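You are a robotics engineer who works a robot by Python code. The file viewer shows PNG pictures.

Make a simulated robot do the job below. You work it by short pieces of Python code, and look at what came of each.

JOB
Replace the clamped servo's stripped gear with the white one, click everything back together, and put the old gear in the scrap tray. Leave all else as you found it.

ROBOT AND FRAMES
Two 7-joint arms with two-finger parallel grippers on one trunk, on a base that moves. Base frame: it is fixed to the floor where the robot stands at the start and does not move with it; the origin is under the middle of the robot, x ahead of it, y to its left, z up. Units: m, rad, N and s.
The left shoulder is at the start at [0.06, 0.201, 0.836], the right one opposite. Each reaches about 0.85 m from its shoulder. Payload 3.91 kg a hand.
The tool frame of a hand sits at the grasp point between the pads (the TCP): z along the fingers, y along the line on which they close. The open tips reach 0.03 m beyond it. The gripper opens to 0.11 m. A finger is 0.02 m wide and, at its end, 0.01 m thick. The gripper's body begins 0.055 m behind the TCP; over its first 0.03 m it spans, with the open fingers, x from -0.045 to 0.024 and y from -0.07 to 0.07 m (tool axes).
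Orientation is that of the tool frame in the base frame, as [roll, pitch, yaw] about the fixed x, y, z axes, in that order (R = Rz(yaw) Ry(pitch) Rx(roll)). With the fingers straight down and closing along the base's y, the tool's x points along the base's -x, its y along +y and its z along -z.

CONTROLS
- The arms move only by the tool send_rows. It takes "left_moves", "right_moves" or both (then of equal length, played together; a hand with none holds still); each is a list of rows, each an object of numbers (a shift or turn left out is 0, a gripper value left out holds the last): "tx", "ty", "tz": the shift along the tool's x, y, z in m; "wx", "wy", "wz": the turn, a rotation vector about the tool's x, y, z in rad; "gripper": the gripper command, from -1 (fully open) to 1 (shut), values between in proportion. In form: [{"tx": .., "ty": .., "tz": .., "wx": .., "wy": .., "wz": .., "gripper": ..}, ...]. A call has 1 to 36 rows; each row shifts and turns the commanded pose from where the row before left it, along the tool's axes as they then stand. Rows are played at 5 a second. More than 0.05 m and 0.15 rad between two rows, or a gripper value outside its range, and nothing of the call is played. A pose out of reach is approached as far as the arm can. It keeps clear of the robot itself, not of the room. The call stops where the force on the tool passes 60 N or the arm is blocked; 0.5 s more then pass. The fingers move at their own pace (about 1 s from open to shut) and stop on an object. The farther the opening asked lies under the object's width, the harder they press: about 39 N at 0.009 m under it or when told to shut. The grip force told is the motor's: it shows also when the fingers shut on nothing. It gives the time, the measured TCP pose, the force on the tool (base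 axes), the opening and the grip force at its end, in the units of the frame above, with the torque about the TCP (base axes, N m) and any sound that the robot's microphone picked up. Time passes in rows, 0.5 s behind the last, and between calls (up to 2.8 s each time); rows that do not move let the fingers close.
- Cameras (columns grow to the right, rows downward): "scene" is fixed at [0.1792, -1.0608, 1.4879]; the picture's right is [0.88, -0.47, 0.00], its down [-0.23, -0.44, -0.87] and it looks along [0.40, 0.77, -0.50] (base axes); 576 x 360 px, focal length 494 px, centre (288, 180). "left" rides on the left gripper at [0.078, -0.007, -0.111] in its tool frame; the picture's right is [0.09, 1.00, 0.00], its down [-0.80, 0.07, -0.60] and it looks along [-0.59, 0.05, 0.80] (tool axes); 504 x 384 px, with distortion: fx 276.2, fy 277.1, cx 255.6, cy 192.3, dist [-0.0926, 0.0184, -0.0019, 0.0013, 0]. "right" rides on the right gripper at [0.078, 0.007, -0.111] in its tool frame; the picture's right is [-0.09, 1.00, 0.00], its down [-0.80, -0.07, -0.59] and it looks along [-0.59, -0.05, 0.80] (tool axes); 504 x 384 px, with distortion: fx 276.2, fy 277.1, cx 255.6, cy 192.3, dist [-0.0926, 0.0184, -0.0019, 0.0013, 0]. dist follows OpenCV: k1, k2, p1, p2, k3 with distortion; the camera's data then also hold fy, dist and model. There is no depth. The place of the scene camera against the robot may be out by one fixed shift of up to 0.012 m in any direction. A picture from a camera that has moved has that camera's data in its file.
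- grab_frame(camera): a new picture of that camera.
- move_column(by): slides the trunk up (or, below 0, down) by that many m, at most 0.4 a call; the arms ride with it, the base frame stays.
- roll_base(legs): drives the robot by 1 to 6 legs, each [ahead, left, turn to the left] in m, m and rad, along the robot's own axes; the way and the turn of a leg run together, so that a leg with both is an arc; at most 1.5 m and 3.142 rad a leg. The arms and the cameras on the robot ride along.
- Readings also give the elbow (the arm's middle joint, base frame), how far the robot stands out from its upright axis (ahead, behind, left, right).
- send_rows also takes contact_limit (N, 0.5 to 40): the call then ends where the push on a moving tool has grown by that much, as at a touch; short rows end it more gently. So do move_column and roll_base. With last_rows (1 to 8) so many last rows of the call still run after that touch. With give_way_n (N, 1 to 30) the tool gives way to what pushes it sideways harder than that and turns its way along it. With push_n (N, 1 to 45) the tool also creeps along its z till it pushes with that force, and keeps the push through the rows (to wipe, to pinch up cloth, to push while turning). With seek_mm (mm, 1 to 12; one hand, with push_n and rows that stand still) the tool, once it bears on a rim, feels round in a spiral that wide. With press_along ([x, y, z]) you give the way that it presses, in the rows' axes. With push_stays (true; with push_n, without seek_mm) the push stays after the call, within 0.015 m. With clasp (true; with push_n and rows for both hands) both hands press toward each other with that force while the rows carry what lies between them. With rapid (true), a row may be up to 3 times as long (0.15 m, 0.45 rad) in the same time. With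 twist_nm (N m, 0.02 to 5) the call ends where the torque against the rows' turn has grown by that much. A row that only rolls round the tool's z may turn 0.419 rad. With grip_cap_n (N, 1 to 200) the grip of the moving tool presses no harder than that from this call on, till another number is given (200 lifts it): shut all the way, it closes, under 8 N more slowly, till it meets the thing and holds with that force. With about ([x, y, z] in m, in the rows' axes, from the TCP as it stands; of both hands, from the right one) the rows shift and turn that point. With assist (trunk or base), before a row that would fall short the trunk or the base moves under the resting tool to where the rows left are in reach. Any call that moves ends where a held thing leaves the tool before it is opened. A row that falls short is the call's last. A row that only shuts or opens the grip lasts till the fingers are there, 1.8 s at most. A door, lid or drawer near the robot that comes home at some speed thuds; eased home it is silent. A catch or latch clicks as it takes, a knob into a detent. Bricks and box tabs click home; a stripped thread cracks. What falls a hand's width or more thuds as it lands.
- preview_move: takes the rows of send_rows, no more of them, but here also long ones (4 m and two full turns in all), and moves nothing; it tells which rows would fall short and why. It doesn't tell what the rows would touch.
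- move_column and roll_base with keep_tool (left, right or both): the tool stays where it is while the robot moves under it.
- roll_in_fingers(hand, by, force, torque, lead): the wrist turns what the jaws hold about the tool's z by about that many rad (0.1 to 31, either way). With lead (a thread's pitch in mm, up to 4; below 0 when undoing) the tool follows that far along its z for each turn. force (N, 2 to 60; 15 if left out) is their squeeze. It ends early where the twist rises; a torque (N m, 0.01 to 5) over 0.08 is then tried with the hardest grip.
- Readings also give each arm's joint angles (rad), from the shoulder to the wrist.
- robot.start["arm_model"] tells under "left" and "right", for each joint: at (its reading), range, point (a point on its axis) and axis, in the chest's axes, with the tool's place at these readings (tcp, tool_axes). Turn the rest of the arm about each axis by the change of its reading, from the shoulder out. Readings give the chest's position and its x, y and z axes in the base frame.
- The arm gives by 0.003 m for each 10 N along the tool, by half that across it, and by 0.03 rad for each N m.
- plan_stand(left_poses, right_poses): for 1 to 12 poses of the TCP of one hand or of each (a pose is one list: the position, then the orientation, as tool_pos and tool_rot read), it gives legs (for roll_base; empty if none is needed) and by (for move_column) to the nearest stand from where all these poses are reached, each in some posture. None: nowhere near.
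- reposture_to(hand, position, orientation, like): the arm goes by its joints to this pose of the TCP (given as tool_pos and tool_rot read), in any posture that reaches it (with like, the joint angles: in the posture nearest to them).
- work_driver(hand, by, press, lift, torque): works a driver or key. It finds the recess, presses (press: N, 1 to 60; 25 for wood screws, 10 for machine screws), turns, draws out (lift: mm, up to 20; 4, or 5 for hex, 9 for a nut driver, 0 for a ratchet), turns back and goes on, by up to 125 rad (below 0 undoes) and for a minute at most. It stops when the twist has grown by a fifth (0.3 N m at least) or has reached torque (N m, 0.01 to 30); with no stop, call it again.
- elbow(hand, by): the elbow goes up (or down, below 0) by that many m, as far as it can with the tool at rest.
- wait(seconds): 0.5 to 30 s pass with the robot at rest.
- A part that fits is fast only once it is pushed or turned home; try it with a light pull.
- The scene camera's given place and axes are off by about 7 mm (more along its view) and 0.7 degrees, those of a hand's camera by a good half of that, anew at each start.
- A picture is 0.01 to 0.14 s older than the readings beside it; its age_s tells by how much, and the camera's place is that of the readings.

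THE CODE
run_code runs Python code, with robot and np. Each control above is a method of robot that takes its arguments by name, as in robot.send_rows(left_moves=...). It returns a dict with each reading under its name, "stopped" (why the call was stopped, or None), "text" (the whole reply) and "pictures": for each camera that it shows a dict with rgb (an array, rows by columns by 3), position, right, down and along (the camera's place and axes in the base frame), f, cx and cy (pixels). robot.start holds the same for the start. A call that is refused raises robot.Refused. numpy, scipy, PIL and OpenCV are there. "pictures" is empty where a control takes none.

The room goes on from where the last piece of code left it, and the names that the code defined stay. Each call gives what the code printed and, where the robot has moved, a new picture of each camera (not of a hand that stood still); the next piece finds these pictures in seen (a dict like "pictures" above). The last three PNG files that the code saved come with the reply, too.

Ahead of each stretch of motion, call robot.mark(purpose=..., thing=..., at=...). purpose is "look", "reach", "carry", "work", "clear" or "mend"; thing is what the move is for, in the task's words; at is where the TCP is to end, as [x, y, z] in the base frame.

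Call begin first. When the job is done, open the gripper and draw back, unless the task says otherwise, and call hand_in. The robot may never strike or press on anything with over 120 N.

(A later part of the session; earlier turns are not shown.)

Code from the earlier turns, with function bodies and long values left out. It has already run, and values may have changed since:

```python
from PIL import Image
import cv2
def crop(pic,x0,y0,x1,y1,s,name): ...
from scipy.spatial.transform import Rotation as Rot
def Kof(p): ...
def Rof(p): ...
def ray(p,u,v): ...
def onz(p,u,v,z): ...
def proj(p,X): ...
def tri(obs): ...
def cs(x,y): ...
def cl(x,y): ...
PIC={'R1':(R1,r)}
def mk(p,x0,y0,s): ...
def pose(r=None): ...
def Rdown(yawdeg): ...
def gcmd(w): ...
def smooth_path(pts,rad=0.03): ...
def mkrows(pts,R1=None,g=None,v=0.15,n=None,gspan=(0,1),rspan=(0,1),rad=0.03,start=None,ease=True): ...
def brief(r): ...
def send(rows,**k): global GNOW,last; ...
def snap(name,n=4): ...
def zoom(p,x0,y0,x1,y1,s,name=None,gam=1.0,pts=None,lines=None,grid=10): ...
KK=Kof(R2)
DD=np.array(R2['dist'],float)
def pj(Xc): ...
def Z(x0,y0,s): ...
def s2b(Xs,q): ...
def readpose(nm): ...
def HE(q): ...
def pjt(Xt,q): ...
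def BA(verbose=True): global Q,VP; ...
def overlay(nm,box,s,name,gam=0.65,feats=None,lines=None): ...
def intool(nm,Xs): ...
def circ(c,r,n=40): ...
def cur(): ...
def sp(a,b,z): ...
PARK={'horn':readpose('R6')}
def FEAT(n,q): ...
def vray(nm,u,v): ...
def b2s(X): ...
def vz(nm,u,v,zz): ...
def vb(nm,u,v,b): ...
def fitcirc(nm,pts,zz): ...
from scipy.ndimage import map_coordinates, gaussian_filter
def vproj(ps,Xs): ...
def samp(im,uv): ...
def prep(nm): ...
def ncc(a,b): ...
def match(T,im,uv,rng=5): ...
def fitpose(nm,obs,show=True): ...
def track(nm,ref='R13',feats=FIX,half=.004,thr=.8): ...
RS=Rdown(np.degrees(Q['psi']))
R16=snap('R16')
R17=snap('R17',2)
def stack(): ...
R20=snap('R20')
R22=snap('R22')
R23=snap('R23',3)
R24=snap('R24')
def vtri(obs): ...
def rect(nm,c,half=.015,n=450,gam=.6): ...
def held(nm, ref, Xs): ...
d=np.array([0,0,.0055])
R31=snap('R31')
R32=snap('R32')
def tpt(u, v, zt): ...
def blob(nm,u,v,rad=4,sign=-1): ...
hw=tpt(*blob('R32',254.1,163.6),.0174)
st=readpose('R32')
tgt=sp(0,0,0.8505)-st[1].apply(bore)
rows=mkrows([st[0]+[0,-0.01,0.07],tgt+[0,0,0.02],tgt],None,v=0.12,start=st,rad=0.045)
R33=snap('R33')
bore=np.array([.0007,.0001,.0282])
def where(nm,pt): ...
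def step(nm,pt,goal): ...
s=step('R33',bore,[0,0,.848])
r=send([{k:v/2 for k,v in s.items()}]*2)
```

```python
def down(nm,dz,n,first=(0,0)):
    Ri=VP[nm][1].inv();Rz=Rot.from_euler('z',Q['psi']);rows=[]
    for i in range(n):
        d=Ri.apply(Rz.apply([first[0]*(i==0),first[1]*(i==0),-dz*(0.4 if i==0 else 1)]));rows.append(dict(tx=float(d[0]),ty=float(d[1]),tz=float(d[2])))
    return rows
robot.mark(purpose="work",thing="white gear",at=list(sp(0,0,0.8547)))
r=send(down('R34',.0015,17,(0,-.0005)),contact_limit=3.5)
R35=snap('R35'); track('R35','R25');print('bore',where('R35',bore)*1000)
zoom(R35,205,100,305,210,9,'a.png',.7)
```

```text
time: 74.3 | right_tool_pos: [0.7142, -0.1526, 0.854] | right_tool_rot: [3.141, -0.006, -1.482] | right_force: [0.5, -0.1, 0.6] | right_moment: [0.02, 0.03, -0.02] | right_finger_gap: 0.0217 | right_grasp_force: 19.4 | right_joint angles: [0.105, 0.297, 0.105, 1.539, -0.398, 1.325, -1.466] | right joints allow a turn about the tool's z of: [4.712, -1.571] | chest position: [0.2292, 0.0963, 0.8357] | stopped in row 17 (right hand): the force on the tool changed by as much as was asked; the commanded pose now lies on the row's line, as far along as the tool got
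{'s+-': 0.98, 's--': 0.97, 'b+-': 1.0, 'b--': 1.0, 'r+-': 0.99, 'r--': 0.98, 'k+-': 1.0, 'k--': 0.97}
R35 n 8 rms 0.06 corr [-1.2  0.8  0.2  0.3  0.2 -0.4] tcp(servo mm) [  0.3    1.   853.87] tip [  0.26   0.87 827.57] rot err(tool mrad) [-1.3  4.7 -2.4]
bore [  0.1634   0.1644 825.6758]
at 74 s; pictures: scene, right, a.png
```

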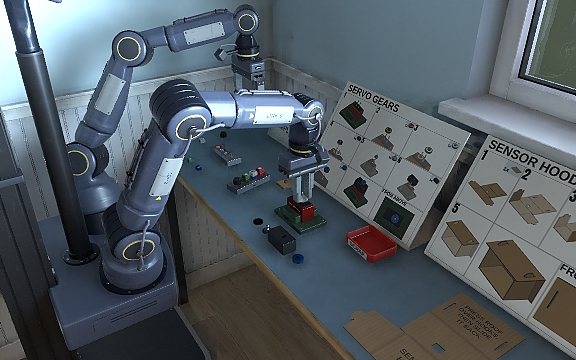

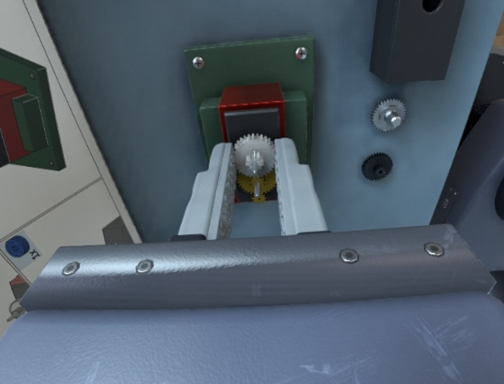

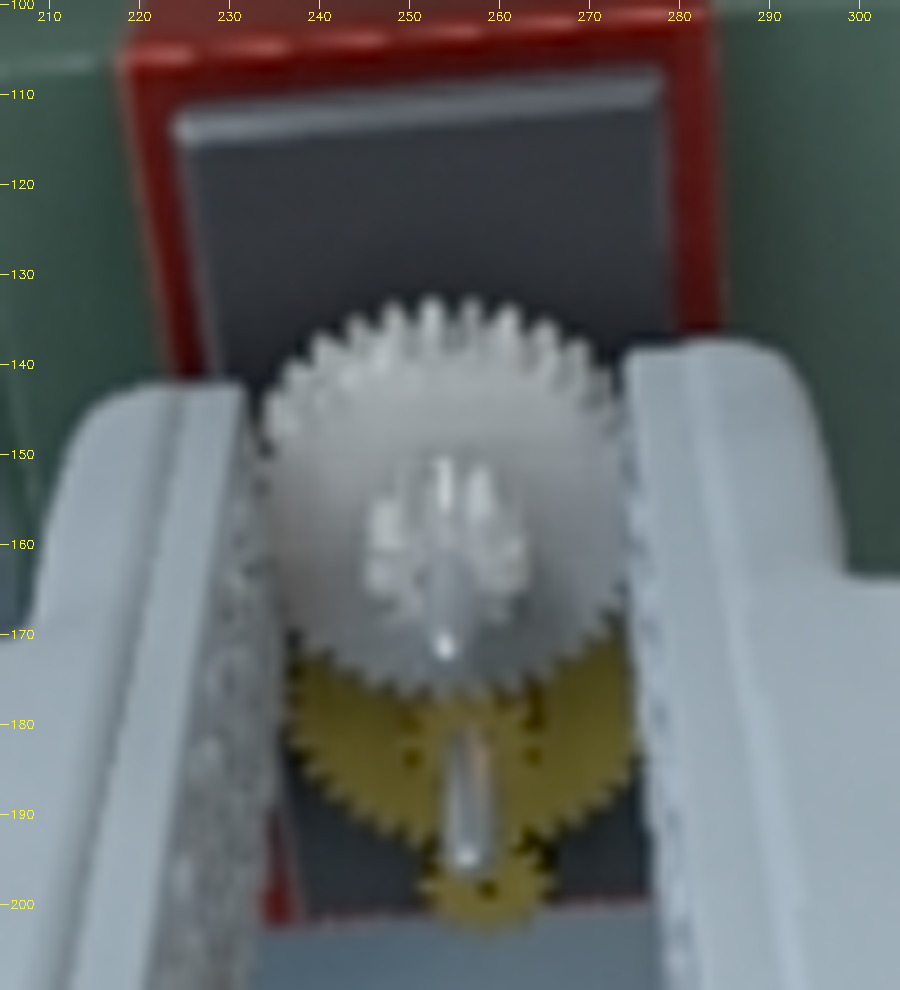

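```python
robot.mark(purpose="clear",thing="white gear",at=list(VP['R35'][0]))
r=send([{'gripper':gcmd(0.035)}])
R36=snap('R36'); track('R36','R24')
tgt=PARK['blk'][0]+[0,-.0004,0.0018]
robot.mark(purpose="reach",thing="black gear",at=list(tgt))
st=VP['R36']
rows=mkrows([st[0]+[0,0,0.041],sp(-0.06,0.03,0.895),tgt+[0,0,0.06],tgt],RS,v=0.11,start=st,rad=0.02)
r=send(rows);print(tgt)
R37=snap('R37'); print(readpose('R37')[0],(RS.inv()*readpose('R37')[1]).as_rotvec())
Image.fromarray(np.hstack([zoom(R24,220,105,295,210,8,None,.6),zoom(R36,220,105,295,210,8,None,.6)])).save('a.png')
Image.fromarray(np.hstack([zoom(R23,215,120,295,190,8,None,.5),zoom(R37,215,120,295,190,8,None,.5)])).save('b.png')
print(blob('R23',254,165),blob('R37',254,164))
```

```text
time: 75.0 | right_tool_pos: [0.7142, -0.1526, 0.8541] | right_tool_rot: [3.139, -0.003, -1.481] | right_force: [-0.6, -0.1, 0.1] | right_mean force: [0.25, 0.14, 0.33] | right_moment: [-0.02, 0.0, -0.04] | right_finger_gap: 0.0348 | right_grasp_force: 0.0 | right_joint angles: [0.105, 0.298, 0.105, 1.538, -0.398, 1.326, -1.466] | right joints allow a turn about the tool's z of: [4.712, -1.571] | chest position: [0.2292, 0.0963, 0.8357]
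{'s+-': 0.98, 's--': 0.98, 'b+-': 1.0, 'b--': 1.0, 'r+-': 0.99, 'r--': 0.99, 'k+-': 0.99, 'k--': 0.95}
R36 n 8 rms 0.1 corr [-1.1  0.8  0.   0.2  0.5 -0.5] tcp(servo mm) [  0.37   0.96 853.79] tip [  0.28   0.88 827.49] rot err(tool mrad) [-3.2  3.  -2.8]
time: 77.5 | right_tool_pos: [0.6078, -0.1094, 0.7926] | right_tool_rot: [-3.138, 0.002, -1.483] | right_force: [-0.1, 0.2, -0.4] | right_moment: [0.02, -0.01, -0.01] | right_finger_gap: 0.0348 | right_grasp_force: 0.1 | right_joint angles: [0.056, 0.112, 0.122, 2.037, -0.422, 1.054, -1.276] | right joints allow a turn about the tool's z of: [4.363, -1.745] | chest position: [0.229, 0.0963, 0.8357]
[ 0.6094 -0.11    0.7926]
[ 0.6083 -0.1102  0.7926] [ 0.0046 -0.0006 -0.0025]
(np.float64(253.83269828623818), np.float64(165.05242491508426)) (np.float64(250.80990752705222), np.float64(164.17912210773756))
at 78 s; pictures: scene, right, a.png, b.png
```

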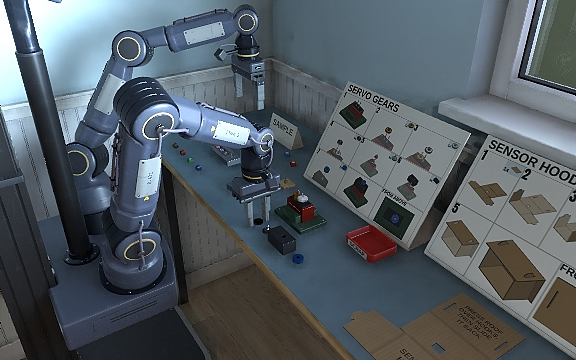

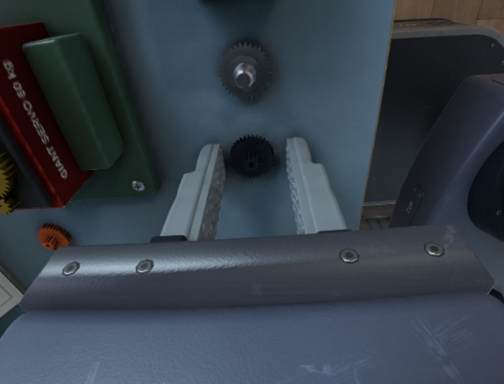

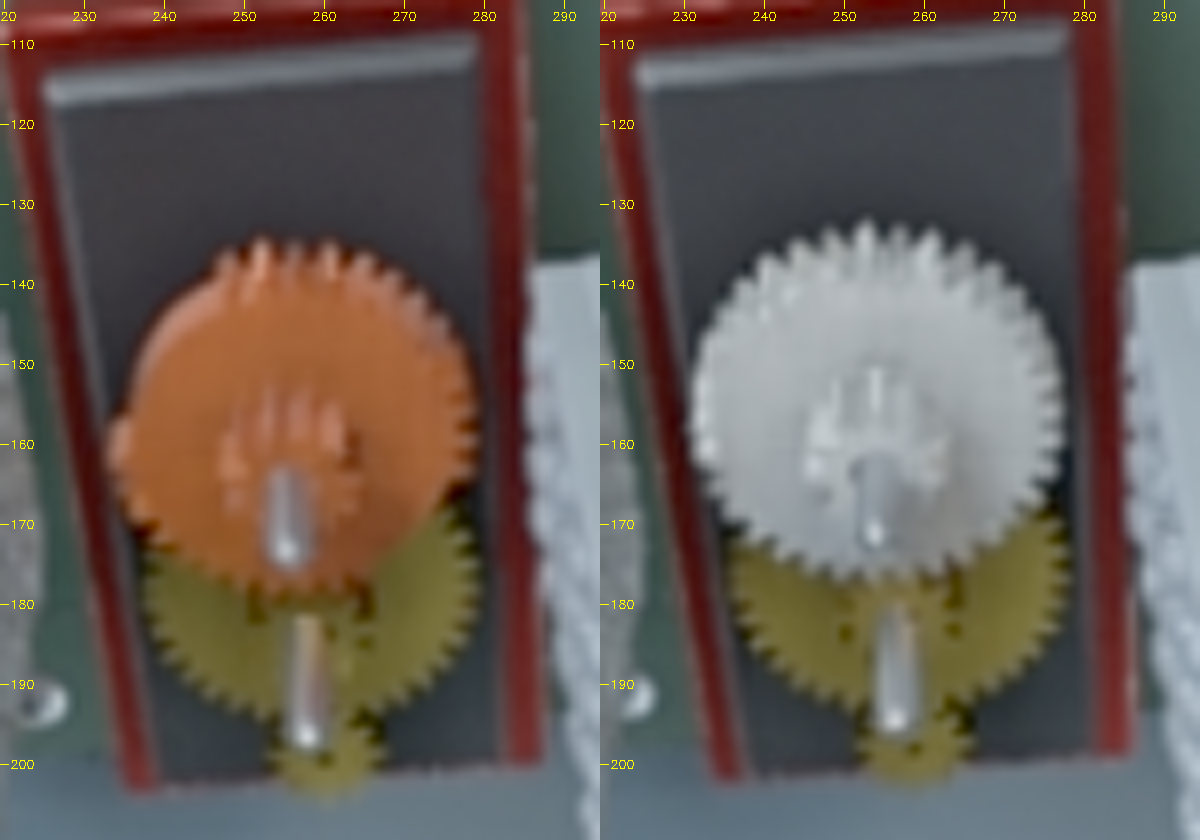

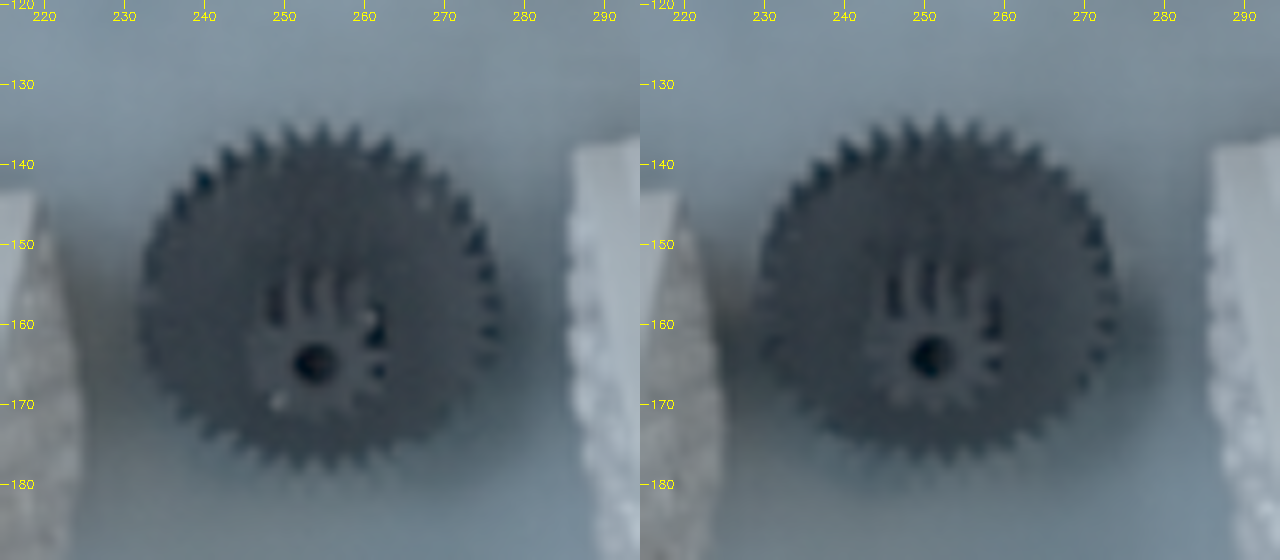

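```python
r=send([{'ty':-.0015,'tz':.0011,'gripper':gcmd(0.031)},{'gripper':1.0},{}],grip_cap_n=18)
R38=snap('R38'); print(readpose('R38')[0],(RS.inv()*readpose('R38')[1]).as_rotvec(),blob('R38',254,165))
cb=vz('R38',*blob('R38',254,165),.7748)
c37=vz('R37',*blob('R37',251,164),.7748)
Image.fromarray(np.vstack([np.hstack([rect('R36',[0,0,.8372]),rect('R19',[0,.008,.8372],gam=.3),rect('R36',[0,.008,.8315])]),np.hstack([rect('R38',cb-[0,0,.0105]),rect('R37',c37-[0,0,.0055]),rect('R38',cb)])])).save('a.png')
Image.fromarray(np.hstack([zoom(R22,215,120,295,190,8,None,.5),zoom(R38,215,120,295,190,8,None,.5)])).save('b.png')
```

```text
time: 79.0 | right_tool_pos: [0.6105, -0.1097, 0.7901] | right_tool_rot: [-3.138, 0.0, -1.483] | right_force: [-0.2, 0.0, 1.6] | right_mean force: [-0.3, -0.05, 1.07] | right_moment: [-0.01, 0.05, 0.02] | right_finger_gap: 0.0217 | right_grasp_force: 15.1 | right_joint angles: [0.056, 0.12, 0.122, 2.032, -0.426, 1.051, -1.274] | right joints allow a turn about the tool's z of: [4.363, -1.745] | chest position: [0.2289, 0.0963, 0.8358]
[ 0.6108 -0.11    0.7907] [ 0.003  -0.0005 -0.0032] (np.float64(254.02121205909617), np.float64(165.58551670990983))
at 79 s; pictures: scene, right, a.png, b.png
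```

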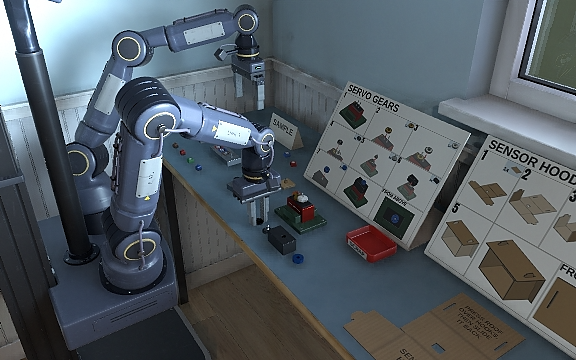

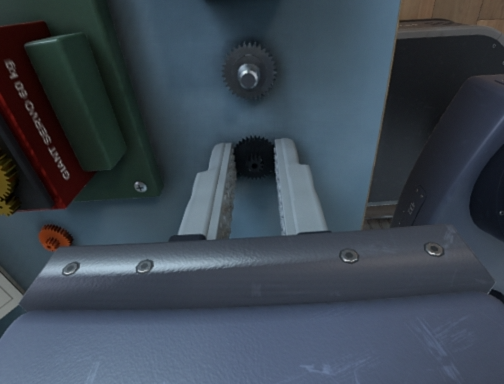

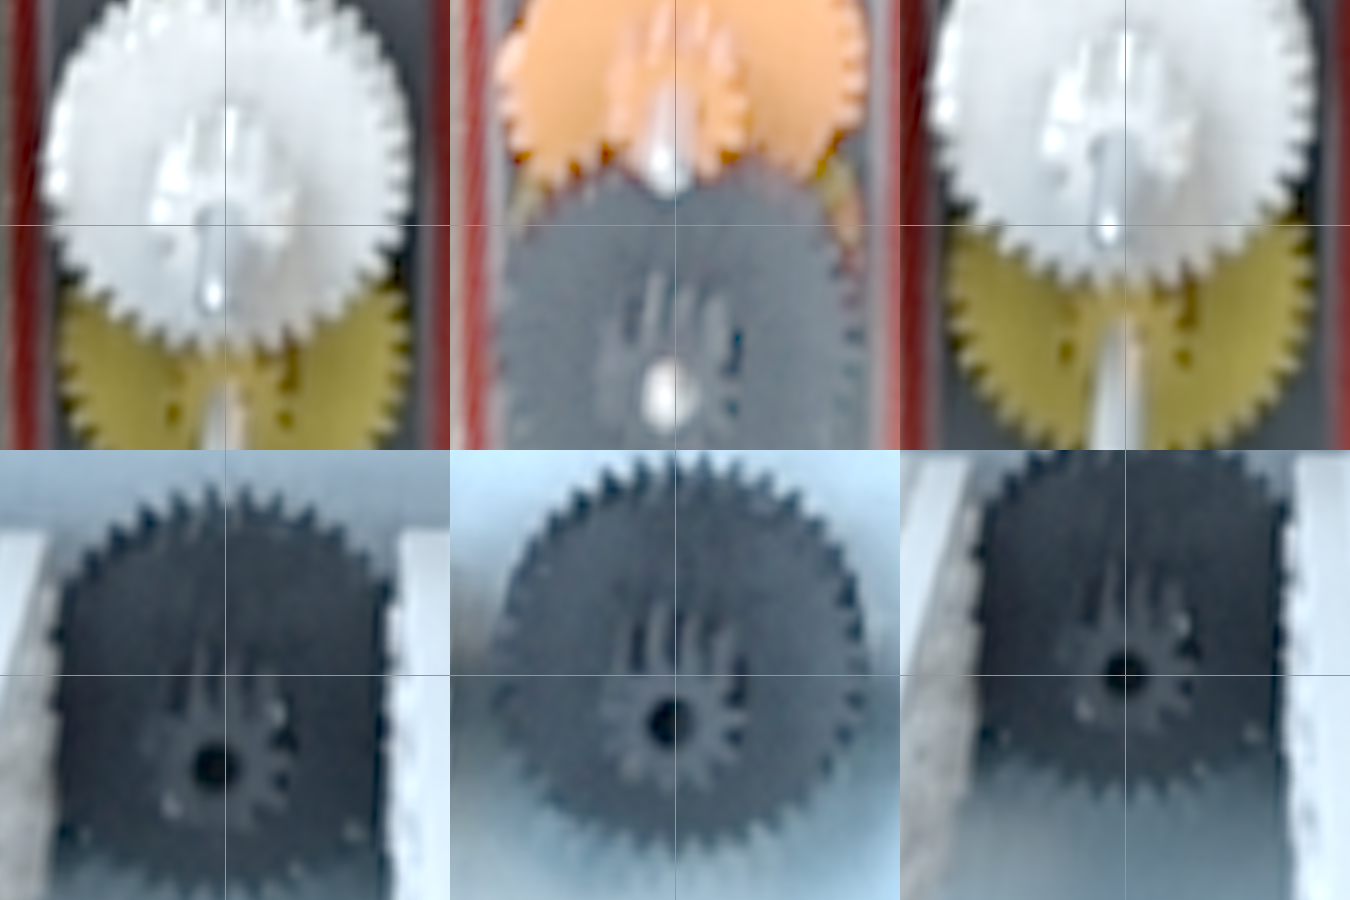

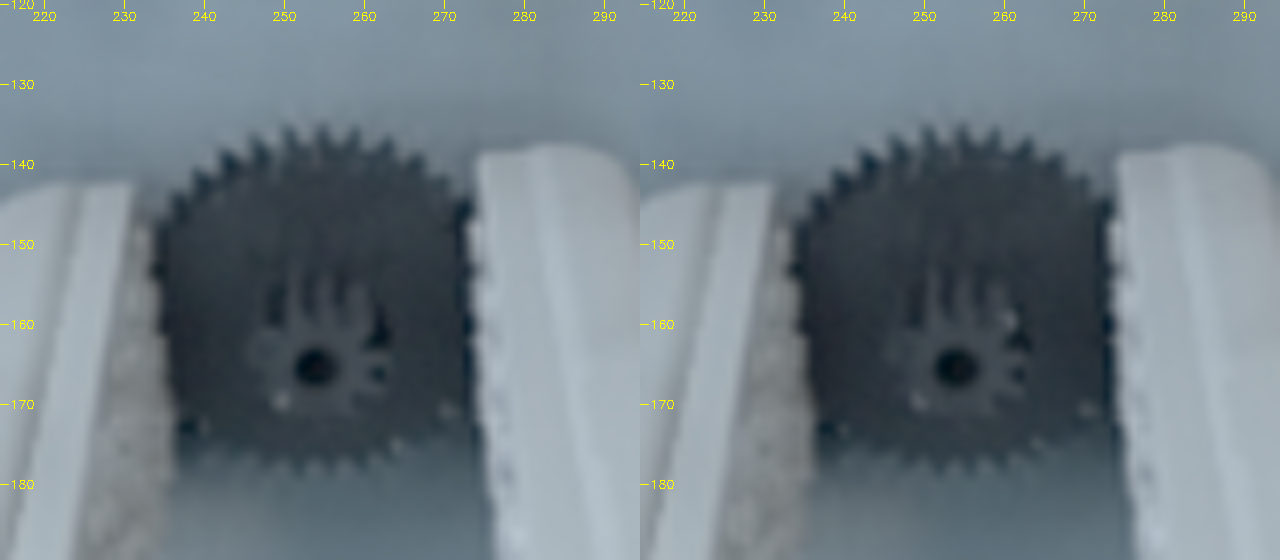

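```python
def phase(nm,c,rr,N,a0=0,a1=360,sign=1):
    # angle (deg, servo frame, from +a toward +b) of a tooth, mod pitch
    a=np.radians(np.linspace(a0,a1,720));g=PIC[nm][0]['fl'].mean(2);ps=VP.get(nm) or readpose(nm)
    uv=vproj(ps,np.c_[c[0]+rr*np.cos(a),c[1]+rr*np.sin(a),np.full(720,c[2])])
    s=sign*map_coordinates(g,[uv[:,1],uv[:,0]],order=3);s=s-gaussian_filter(s,720*(360/N)/(a1-a0)*.6)
    F=(s*np.exp(1j*N*a)).mean();return np.degrees(np.angle(F))/N,abs(F)
def near(ph,N,ref): p=360/N; return (ph-ref+p/2)%p-p/2
for nm in ('R33','R34'):
    c=vz(nm,*blob(nm,254.1,163.6),where(nm,np.array([0,0,.0169]))[2])
    for N in (10,11,12):
        ph,am=phase(nm,c,.0042,N,-20,200);print(nm,'white pinion',N,'tooth off +b',round(near(ph,N,90),1),round(am,2))
for N in (33,34,35):
    ph,am=phase('R38',cb-[0,0,.0055],.012,N,40,140,-1);print('black wheel far',N,'tooth off -b',round(near(ph,N,-90),1),round(am,2))
    ph,am=phase('R38',cb-[0,0,.0105],.012,N,-140,-40,-1);print('black wheel near',N,'tooth off -b',round(near(ph,N,-90),1),round(am,2))
c=vz('R27',*blob('R27',253.8,164),readpose('R27')[0][2]-.0178)
ph,am=phase('R27',c,.0042,11,-20,200);print('orange pinion',near(ph,11,90),am)
ph,am=phase('R38',cb,.0042,11,120,330);print('black pinion tooth off -b',near(ph,11,-90),am)
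ph,am=phase('R13',[0,0,.8435],.012,34,40,140);print('out wheel tooth off +b',near(ph,34,90),am)
```

```text
R33 white pinion 10 tooth off +b 12.7 6.6
R33 white pinion 11 tooth off +b 13.1 9.52
R33 white pinion 12 tooth off +b 14.8 7.33
R34 white pinion 10 tooth off +b 12.8 6.21
R34 white pinion 11 tooth off +b 13.1 9.57
R34 white pinion 12 tooth off +b 14.7 7.46
black wheel far 33 tooth off -b 5.1 1.51
black wheel near 33 tooth off -b 4.6 8.02
black wheel far 34 tooth off -b -0.3 1.19
black wheel near 34 tooth off -b 4.6 7.3
black wheel far 35 tooth off -b 5.0 0.8
black wheel near 35 tooth off -b 4.5 5.28
orange pinion -3.044089202784331 4.405704001055307
black pinion tooth off -b 15.013375041577259 2.43283188753119
out wheel tooth off +b -1.4898180560261212 4.195949430055174
at 79 s; pictures: none, as the robot has not moved
```

```python
PB=.01575
bore=np.array([.00035,.0001,.0272])
st=readpose('R38');Rg=Rot.from_euler('z',np.radians(-4.5))*st[1]
tgt=sp(0,PB,0.850)-Rg.apply(bore)
robot.mark(purpose="carry",thing="black gear",at=list(sp(0,PB,0.859)))
rows=mkrows([st[0]+[0,0,0.06],sp(-0.06,0.035,0.895),tgt+[0,0,0.018],tgt],Rg,v=0.11,start=st,rad=0.025,rspan=(0.15,0.85))
r=send(rows);print(tgt)
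R39=snap('R39'); track('R39','R21');print('bore',where('R39',bore)*1000,blob('R39',254,165.5))
zoom(R39,205,85,305,195,9,'b.png',.55)
```

```text
time: 81.4 | right_tool_pos: [0.712, -0.1376, 0.8769] | right_tool_rot: [-3.134, 0.001, -1.559] | right_force: [-0.5, 0.5, -0.8] | right_moment: [-0.01, 0.0, -0.03] | right_finger_gap: 0.0217 | right_grasp_force: 14.6 | right_joint angles: [0.061, 0.276, 0.115, 1.508, -0.389, 1.382, -1.358] | right joints allow a turn about the tool's z of: [4.538, -1.745] | chest position: [0.2292, 0.0963, 0.8357]
[ 0.7117 -0.1372  0.8772]
{'s+-': 0.98, 's--': 0.98, 'b+-': 1.0, 'b--': 0.98, 'r+-': 0.98, 'r--': 0.99, 'k+-': 0.99, 'k--': 0.96}
R39 n 8 rms 0.33 corr [-1.  -0.  -0.  -0.2  1.8 -0.5] tcp(servo mm) [ -0.94  15.24 877.32] tip [ -0.78  15.26 851.02] rot err(tool mrad) [ 6.2 -1.  75.1]
bore [ -0.8978  14.923  850.1162] (np.float64(253.81651152416575), np.float64(165.6189091678869))
at 81 s; pictures: scene, right, b.png
```

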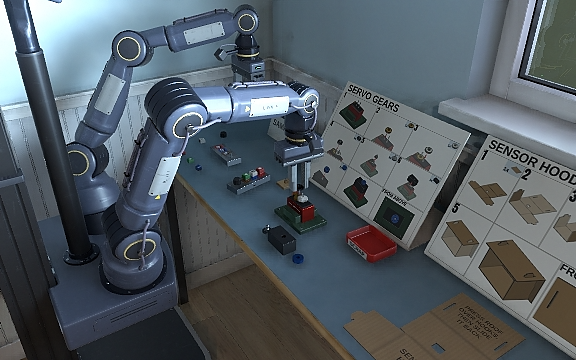

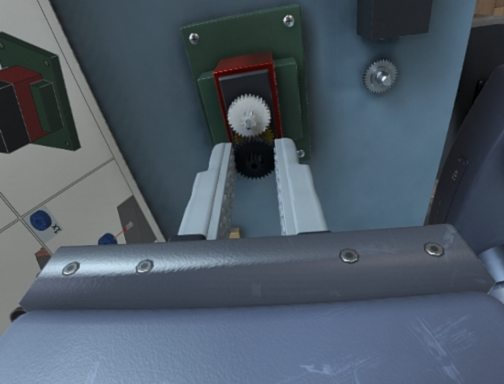

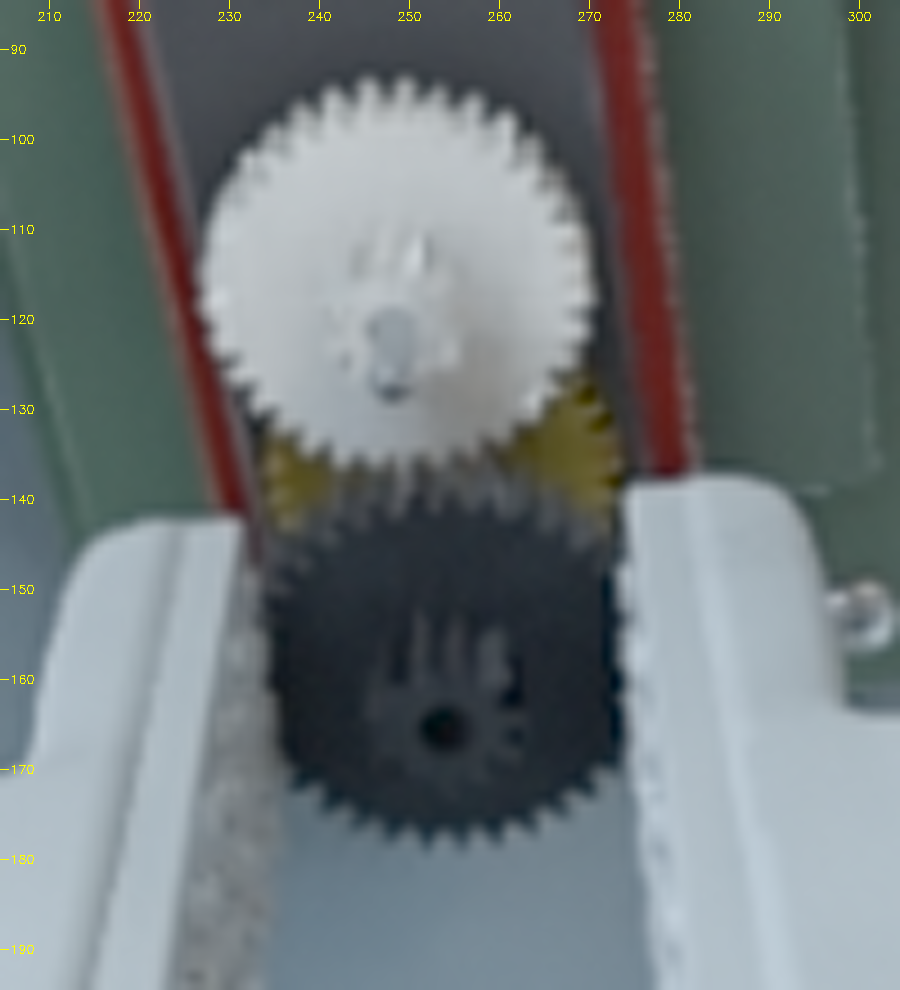

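```python
print(vz('R39',*Z(205,85,9)(392,383),.8455),vz('R21',*Z(205,85,10)(467,403),.8455))
s=step('R39',bore,[0,PB,.8472]);print(s)
r=send([{k:v/2 for k,v in s.items()}]*2)
R40=snap('R40'); track('R40','R21');print('bore',where('R40',bore)*1000)
overlay('R40',(205,85,305,195),9,'b.png',feats=['p0'],lines=[s2b(circ([0,0,.8315],.0126),Q)])
```

```text
[ 0.0001 -0.0002  0.8455] [ 0.0003 -0.0003  0.8455]
{'tx': -0.0008882821725686954, 'ty': -0.0008155016972926014, 'tz': 0.0029223235216671514}
time: 82.1 | right_tool_pos: [0.71, -0.1366, 0.8747] | right_tool_rot: [-3.134, 0.001, -1.559] | right_force: [0.0, 0.2, 0.2] | right_moment: [0.0, 0.02, 0.01] | right_finger_gap: 0.0217 | right_grasp_force: 15.5 | right_joint angles: [0.059, 0.281, 0.115, 1.511, -0.391, 1.375, -1.353] | right joints allow a turn about the tool's z of: [4.538, -1.745] | chest position: [0.2292, 0.0963, 0.8357]
{'s+-': 0.98, 's--': 0.98, 'b+-': 1.0, 'b--': 0.99, 'r+-': 0.98, 'r--': 0.96, 'k+-': 0.99, 'k--': 0.94}
R40 n 8 rms 0.28 corr [ 1.  -0.3 -0.3 -0.1  1.3 -0.2] tcp(servo mm) [  0.11  16.61 875.03] tip [  0.28  16.61 848.73] rot err(tool mrad) [ 6.8 -0.3 75.4]
bore [  0.1651  16.2698 847.8305]
at 82 s; pictures: scene, b.png
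```

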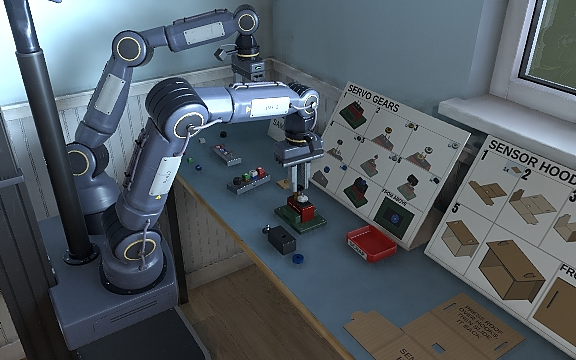

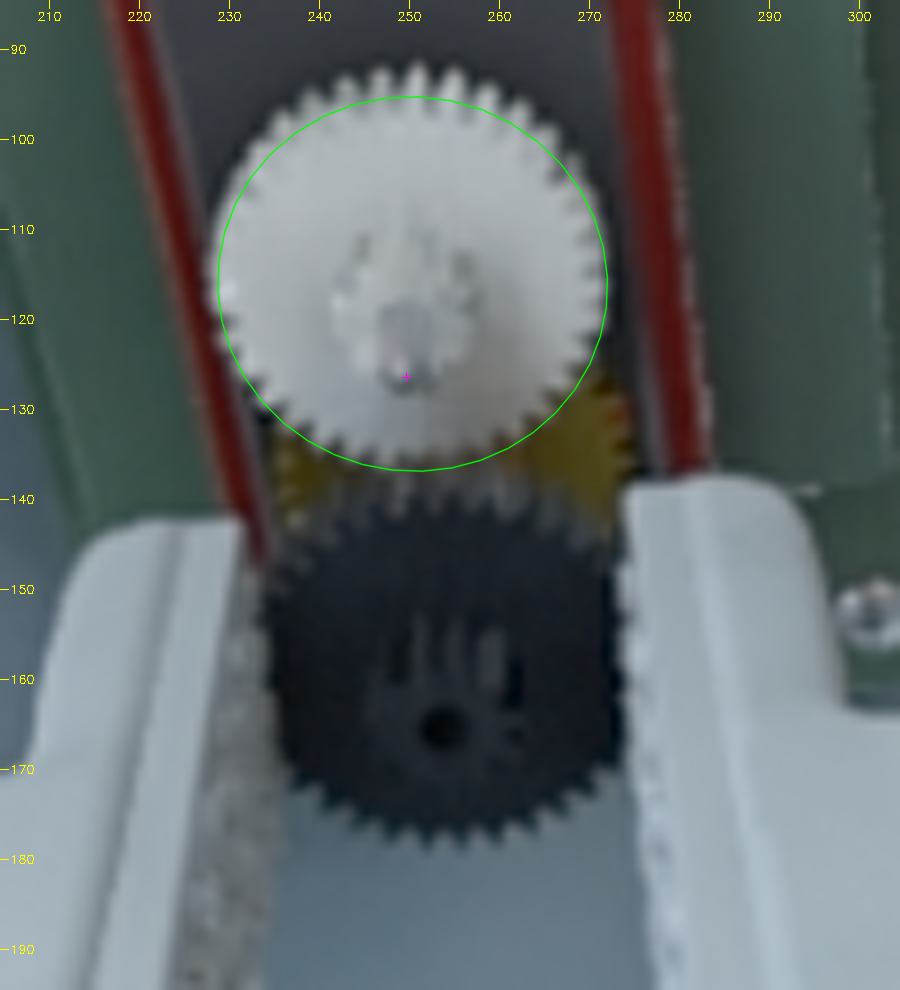

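```python
robot.mark(purpose="work",thing="black gear",at=list(sp(0,PB,0.859)))
r=send(down('R40',.0015,14,(-.0001,-.0004)),contact_limit=3.5)
R41=snap('R41'); track('R41','R20');print('bore',where('R41',bore)*1000)
Image.fromarray(np.hstack([zoom(R20,215,90,295,190,8,None,.5),zoom(R41,215,90,295,190,8,None,.5)])).save('b.png')
```

```text
time: 85.5 | right_tool_pos: [0.7127, -0.1379, 0.858] | right_tool_rot: [-3.134, 0.001, -1.559] | right_force: [-0.2, -0.9, -0.9] | right_moment: [0.0, 0.0, 0.01] | right_finger_gap: 0.0217 | right_grasp_force: 15.5 | right_joint angles: [0.07, 0.293, 0.108, 1.548, -0.394, 1.325, -1.351] | right joints allow a turn about the tool's z of: [4.538, -1.745] | chest position: [0.2292, 0.0963, 0.8357] | stopped in row 14 (right hand): the force on the tool changed by as much as was asked; the commanded pose now lies on the row's line, as far along as the tool got
{'s+-': 0.99, 's--': 0.98, 'b+-': 1.0, 'b--': 0.99, 'r+-': 0.98, 'r--': 0.97, 'k+-': 0.99, 'k--': 0.98}
R41 n 8 rms 0.23 corr [-0.6 -0.2  0.2 -0.   1.6 -0.4] tcp(servo mm) [  0.38  16.27 858.28] tip [  0.54  16.29 831.98] rot err(tool mrad) [ 5.8 -0.8 75.1]
bore [  0.4166  15.9475 831.0771]
at 85 s; pictures: scene, right, b.png
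```

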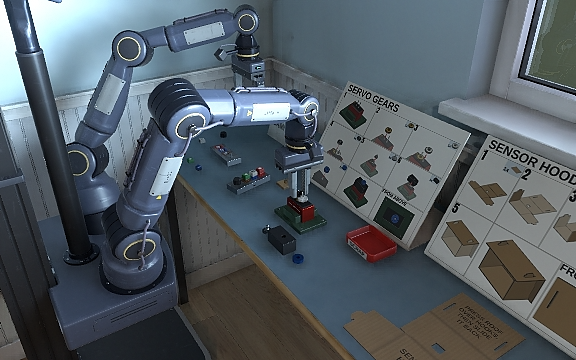

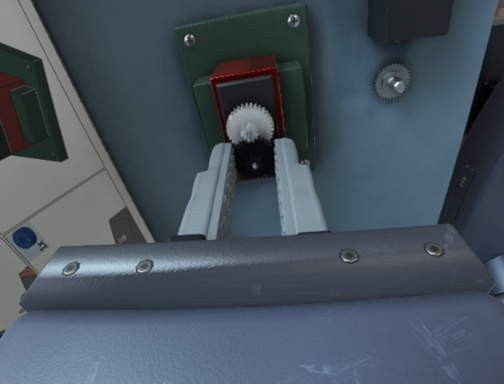

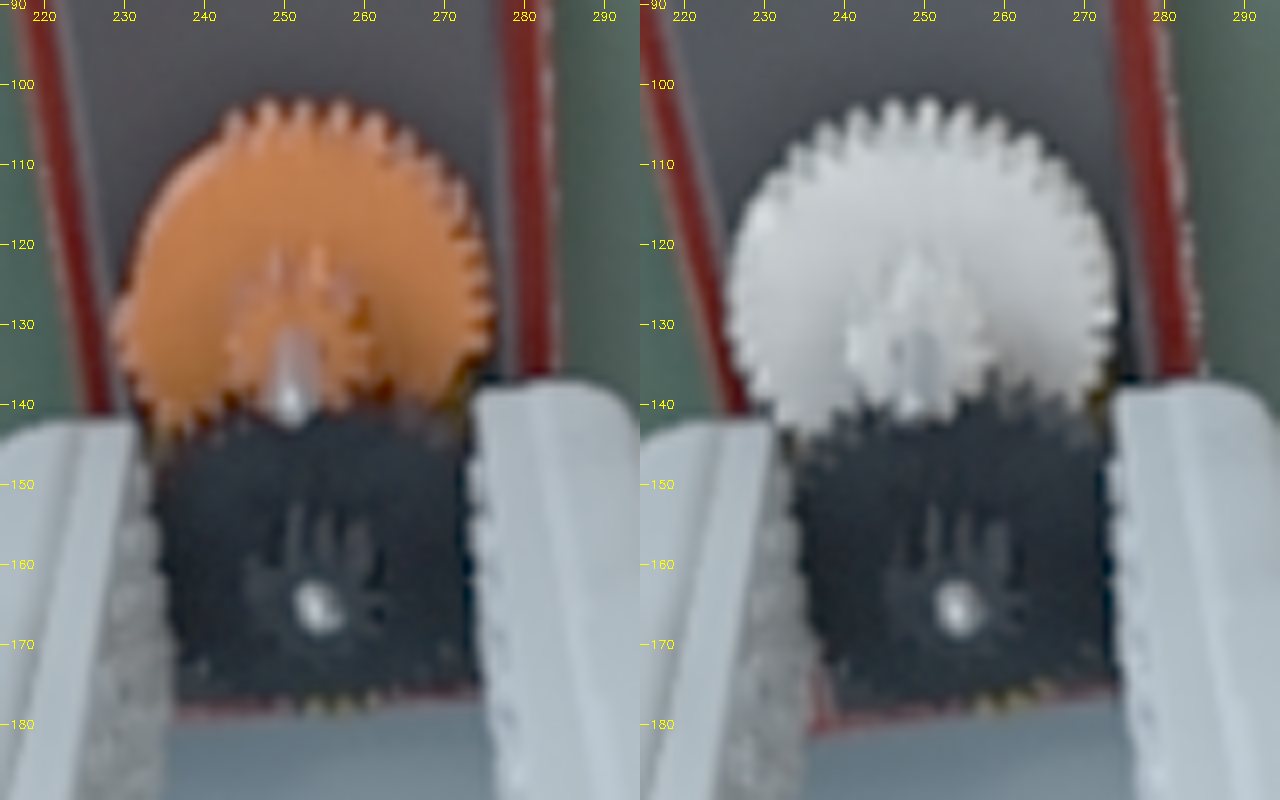

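```python
robot.mark(purpose="clear",thing="black gear",at=list(VP['R41'][0]))
r=send([{'gripper':gcmd(0.034)}])
R42=snap('R42',3)
tgt=VP['R16'][0]+[0,0.0002,0.0005]
robot.mark(purpose="reach",thing="servo output gear",at=list(tgt))
st=VP['R41']
rows=mkrows([st[0]+[0,0,0.037],sp(-0.06,0.01,0.895),tgt+[0,0,0.055],tgt],RS,g=gcmd(.022),gspan=(.4,.75),v=0.11,start=st,rad=0.02,rspan=(.15,.85))
r=send(rows);print(tgt)
R43=snap('R43'); print(readpose('R43')[0],(RS.inv()*readpose('R43')[1]).as_rotvec())
Image.fromarray(np.hstack([zoom(R16,0,185,85,290,7,None,.6),zoom(R43,0,185,85,290,7,None,.6)])).save('a.png')
Image.fromarray(np.hstack([zoom(R17,220,115,290,185,9,None,.6),zoom(R43,220,115,290,185,9,None,.6)])).save('b.png')
def shift(a,b,x0,y0,x1,y1,rng=6):
    uv=np.array([[x,y] for x in np.arange(x0,x1,.5) for y in np.arange(y0,y1,.5)]);return match(samp(prep(a),uv),prep(b),uv,rng)
print(shift('R17','R43',240,128,270,172))
```

```text
time: 86.2 | right_tool_pos: [0.7128, -0.1379, 0.8582] | right_tool_rot: [-3.134, 0.001, -1.559] | right_force: [0.7, -0.3, -0.2] | right_mean force: [0.37, -0.17, 0.21] | right_moment: [-0.01, -0.01, 0.02] | right_finger_gap: 0.0338 | right_grasp_force: 0.0 | right_joint angles: [0.07, 0.293, 0.108, 1.546, -0.394, 1.326, -1.351] | right joints allow a turn about the tool's z of: [4.538, -1.745] | chest position: [0.2292, 0.0963, 0.8357]
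time: 88.5 | right_tool_pos: [0.6134, -0.1557, 0.8006] | right_tool_rot: [-3.14, 0.0, -1.488] | right_force: [-0.1, 0.1, 0.4] | right_moment: [0.0, 0.0, 0.0] | right_finger_gap: 0.0217 | right_grasp_force: 0.1 | right_joint angles: [0.133, 0.077, 0.063, 1.983, -0.401, 1.091, -1.438] | right joints allow a turn about the tool's z of: [4.363, -1.571] | chest position: [0.229, 0.0963, 0.8357]
[ 0.6136 -0.1562  0.8009]
[ 0.6137 -0.1556  0.8018] [ 0.0008 -0.001   0.0037]
(array([ 1.7047, -1.981 ]), np.float64(0.9526789784431458))
at 89 s; pictures: scene, right, a.png, b.png
```

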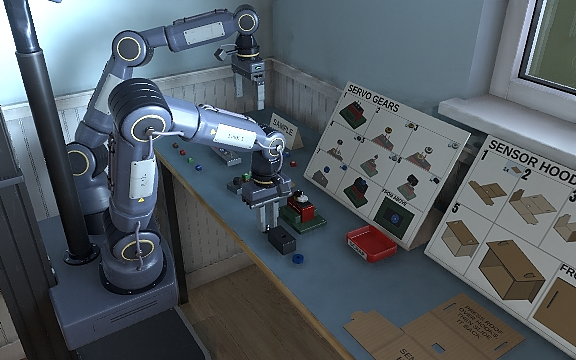

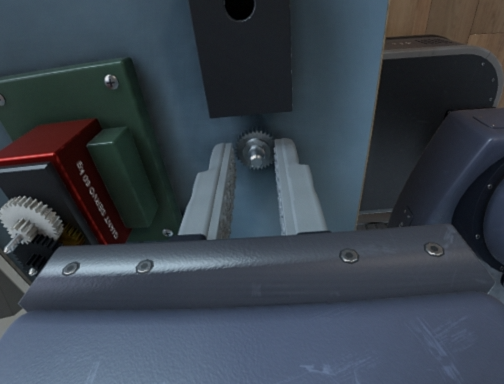

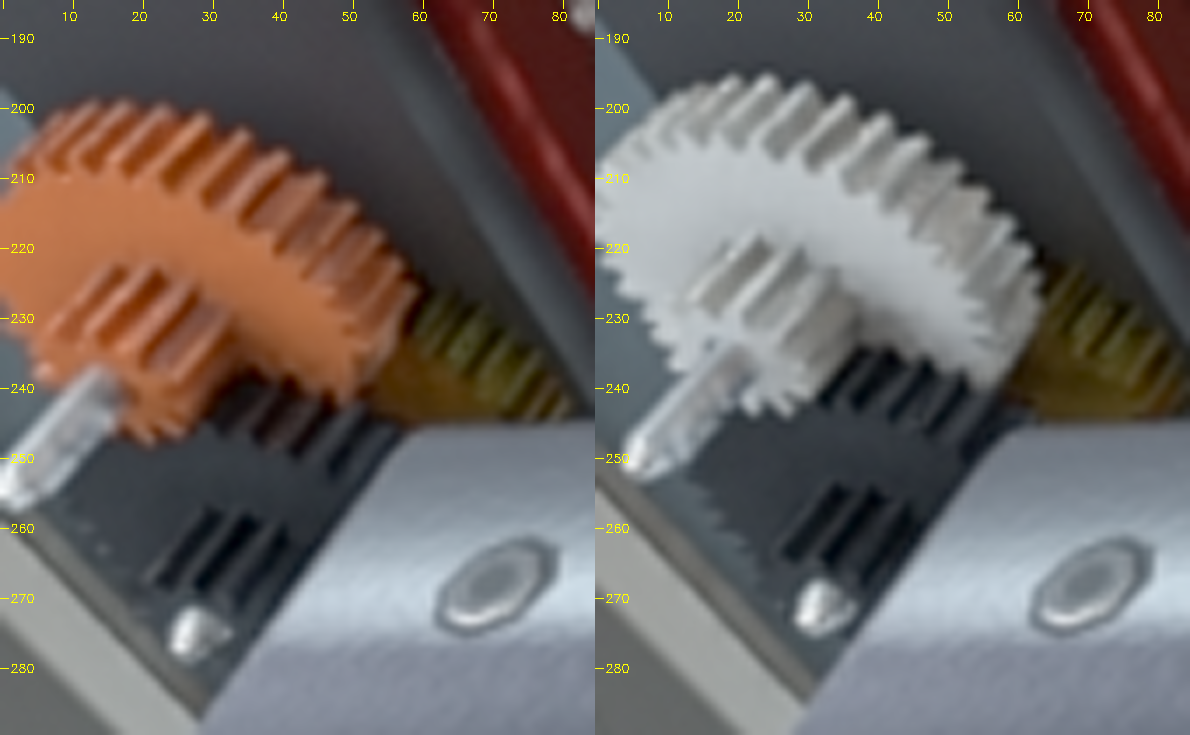

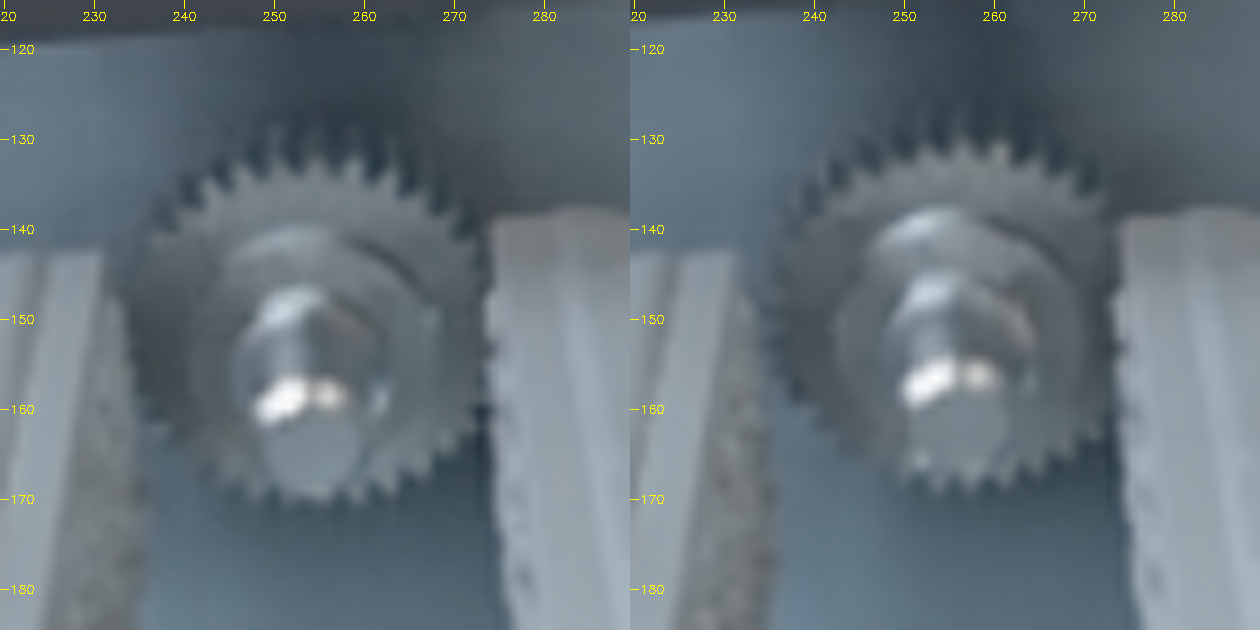

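```python
track('R43','R16',feats=['s--','s-+','b--','b+-','r--','k--','p1'])
go=held('R16','R14',[0,0,.85]);want=intool('R14',[0,0,.85])[0];now=intool('R43',go)[0];print(want,now)
d=now-want;d[1]=.0009
print(d)
assert np.abs(d).max()<.002
r=send([{'tx':float(d[0]),'ty':float(d[1]),'tz':float(d[2])*.7,'gripper':gcmd(0.016)},{'gripper':1.0},{}],grip_cap_n=20)
R44=snap('R44'); track('R44','R16',feats=['s--','s-+','b--','b+-','r--','k--','p1'])
print(intool('R44',go),shift('R16','R44',246,128,261,172))
Image.fromarray(np.hstack([zoom(R16,220,115,290,185,9,None,.6),zoom(R44,220,115,290,185,9,None,.6)])).save('b.png')
```

```text
{'s--': 0.99, 's-+': 0.98, 'b--': 1.0, 'b+-': 1.0, 'r--': 0.98, 'k--': 0.99, 'p1': 0.88}
R43 n 7 rms 0.12 corr [ 0.9 -0.   0.4  0.8 -0.1 -0.1] tcp(servo mm) [-98.28   5.91 802.18] tip [-98.25   5.96 775.88] rot err(tool mrad) [ 1.  -1.8  3.8]
Traceback (most recent call last):
  File "code50", line 3, in <module>
    go=held('R16','R14',[0,0,.85]);want=intool('R14',[0,0,.85])[0];now=intool('R43',go)[0];print(want,now)
  File "code36", line 17, in held
    a=VP[ref];b=VP.get(nm) or readpose(nm)
      ~~^^^^^
KeyError: 'R14'
at 89 s; pictures: none, as the robot has not moved
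```

```python
track('R14');track('R15')
go=held('R16','R14',[0,0,.85]);want=intool('R14',[0,0,.85])[0];now=intool('R43',go)[0];print(want,now)
d=now-want;d[1]=.0009
print(d)
assert np.abs(d).max()<.0025
r=send([{'tx':float(d[0]),'ty':float(d[1]),'tz':float(d[2])*.7,'gripper':gcmd(0.016)},{'gripper':1.0},{}],grip_cap_n=20)
R44=snap('R44'); track('R44','R16',feats=['s--','s-+','b--','b+-','r--','k--','p1'])
print(intool('R44',go),shift('R16','R44',246,128,261,172))
Image.fromarray(np.hstack([zoom(R16,220,115,290,185,9,None,.6),zoom(R44,220,115,290,185,9,None,.6)])).save('b.png')
```

```text
{'s+-': 0.97, 's--': 0.97, 'b+-': 1.0, 'b--': 1.0, 'r+-': 0.97, 'r--': 0.97, 'k+-': 0.99, 'k--': 0.98}
R14 n 8 rms 0.11 corr [-1.  -0.3  0.4 -0.8  0.3 -0.4] tcp(servo mm) [ -0.2    0.13 872.32] tip [ -0.25   0.38 846.02] rot err(tool mrad) [-1.6 -9.5 -4.2]
{'s+-': 0.97, 's--': 0.98, 'b+-': 1.0, 'b--': 0.99, 'r+-': 0.99, 'r--': 0.99, 'k+-': 0.99, 'k--': 0.98}
R15 n 8 rms 0.1 corr [ 0.1  0.2  0.  -0.   0.  -0.5] tcp(servo mm) [ -0.47  -0.43 891.58] tip [ -0.47  -0.19 865.28] rot err(tool mrad) [ 0.2 -9.3 -5. ]
[ 0.0003 -0.0002  0.0223] [0.0008 0.0008 0.0241]
[0.0005 0.0009 0.0017]
time: 90.0 | right_tool_pos: [0.6133, -0.1569, 0.7996] | right_tool_rot: [3.137, 0.0, -1.489] | right_force: [1.0, -0.5, -0.2] | right_mean force: [0.06, -0.04, -0.19] | right_moment: [0.02, 0.0, -0.02] | right_finger_gap: 0.0089 | right_grasp_force: 23.3 | right_joint angles: [0.136, 0.077, 0.059, 1.984, -0.4, 1.089, -1.445] | right joints allow a turn about the tool's z of: [4.363, -1.571] | chest position: [0.229, 0.0963, 0.8357]
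{'s--': 0.99, 's-+': 0.99, 'b--': 1.0, 'b+-': 1.0, 'r--': 0.98, 'k--': 1.0, 'p1': 0.86}
R44 n 7 rms 0.13 corr [ 0.5 -0.4  0.7  1.2 -0.6 -0.1] tcp(servo mm) [-99.08   5.   801.02] tip [-99.18   5.07 774.72] rot err(tool mrad) [-3.8 -2.7  3.5]
[[-0.0001 -0.0001  0.0229]] (array([0.0012, 0.4228]), np.float64(0.9624655842781067))
at 90 s; pictures: scene, right, b.png
```

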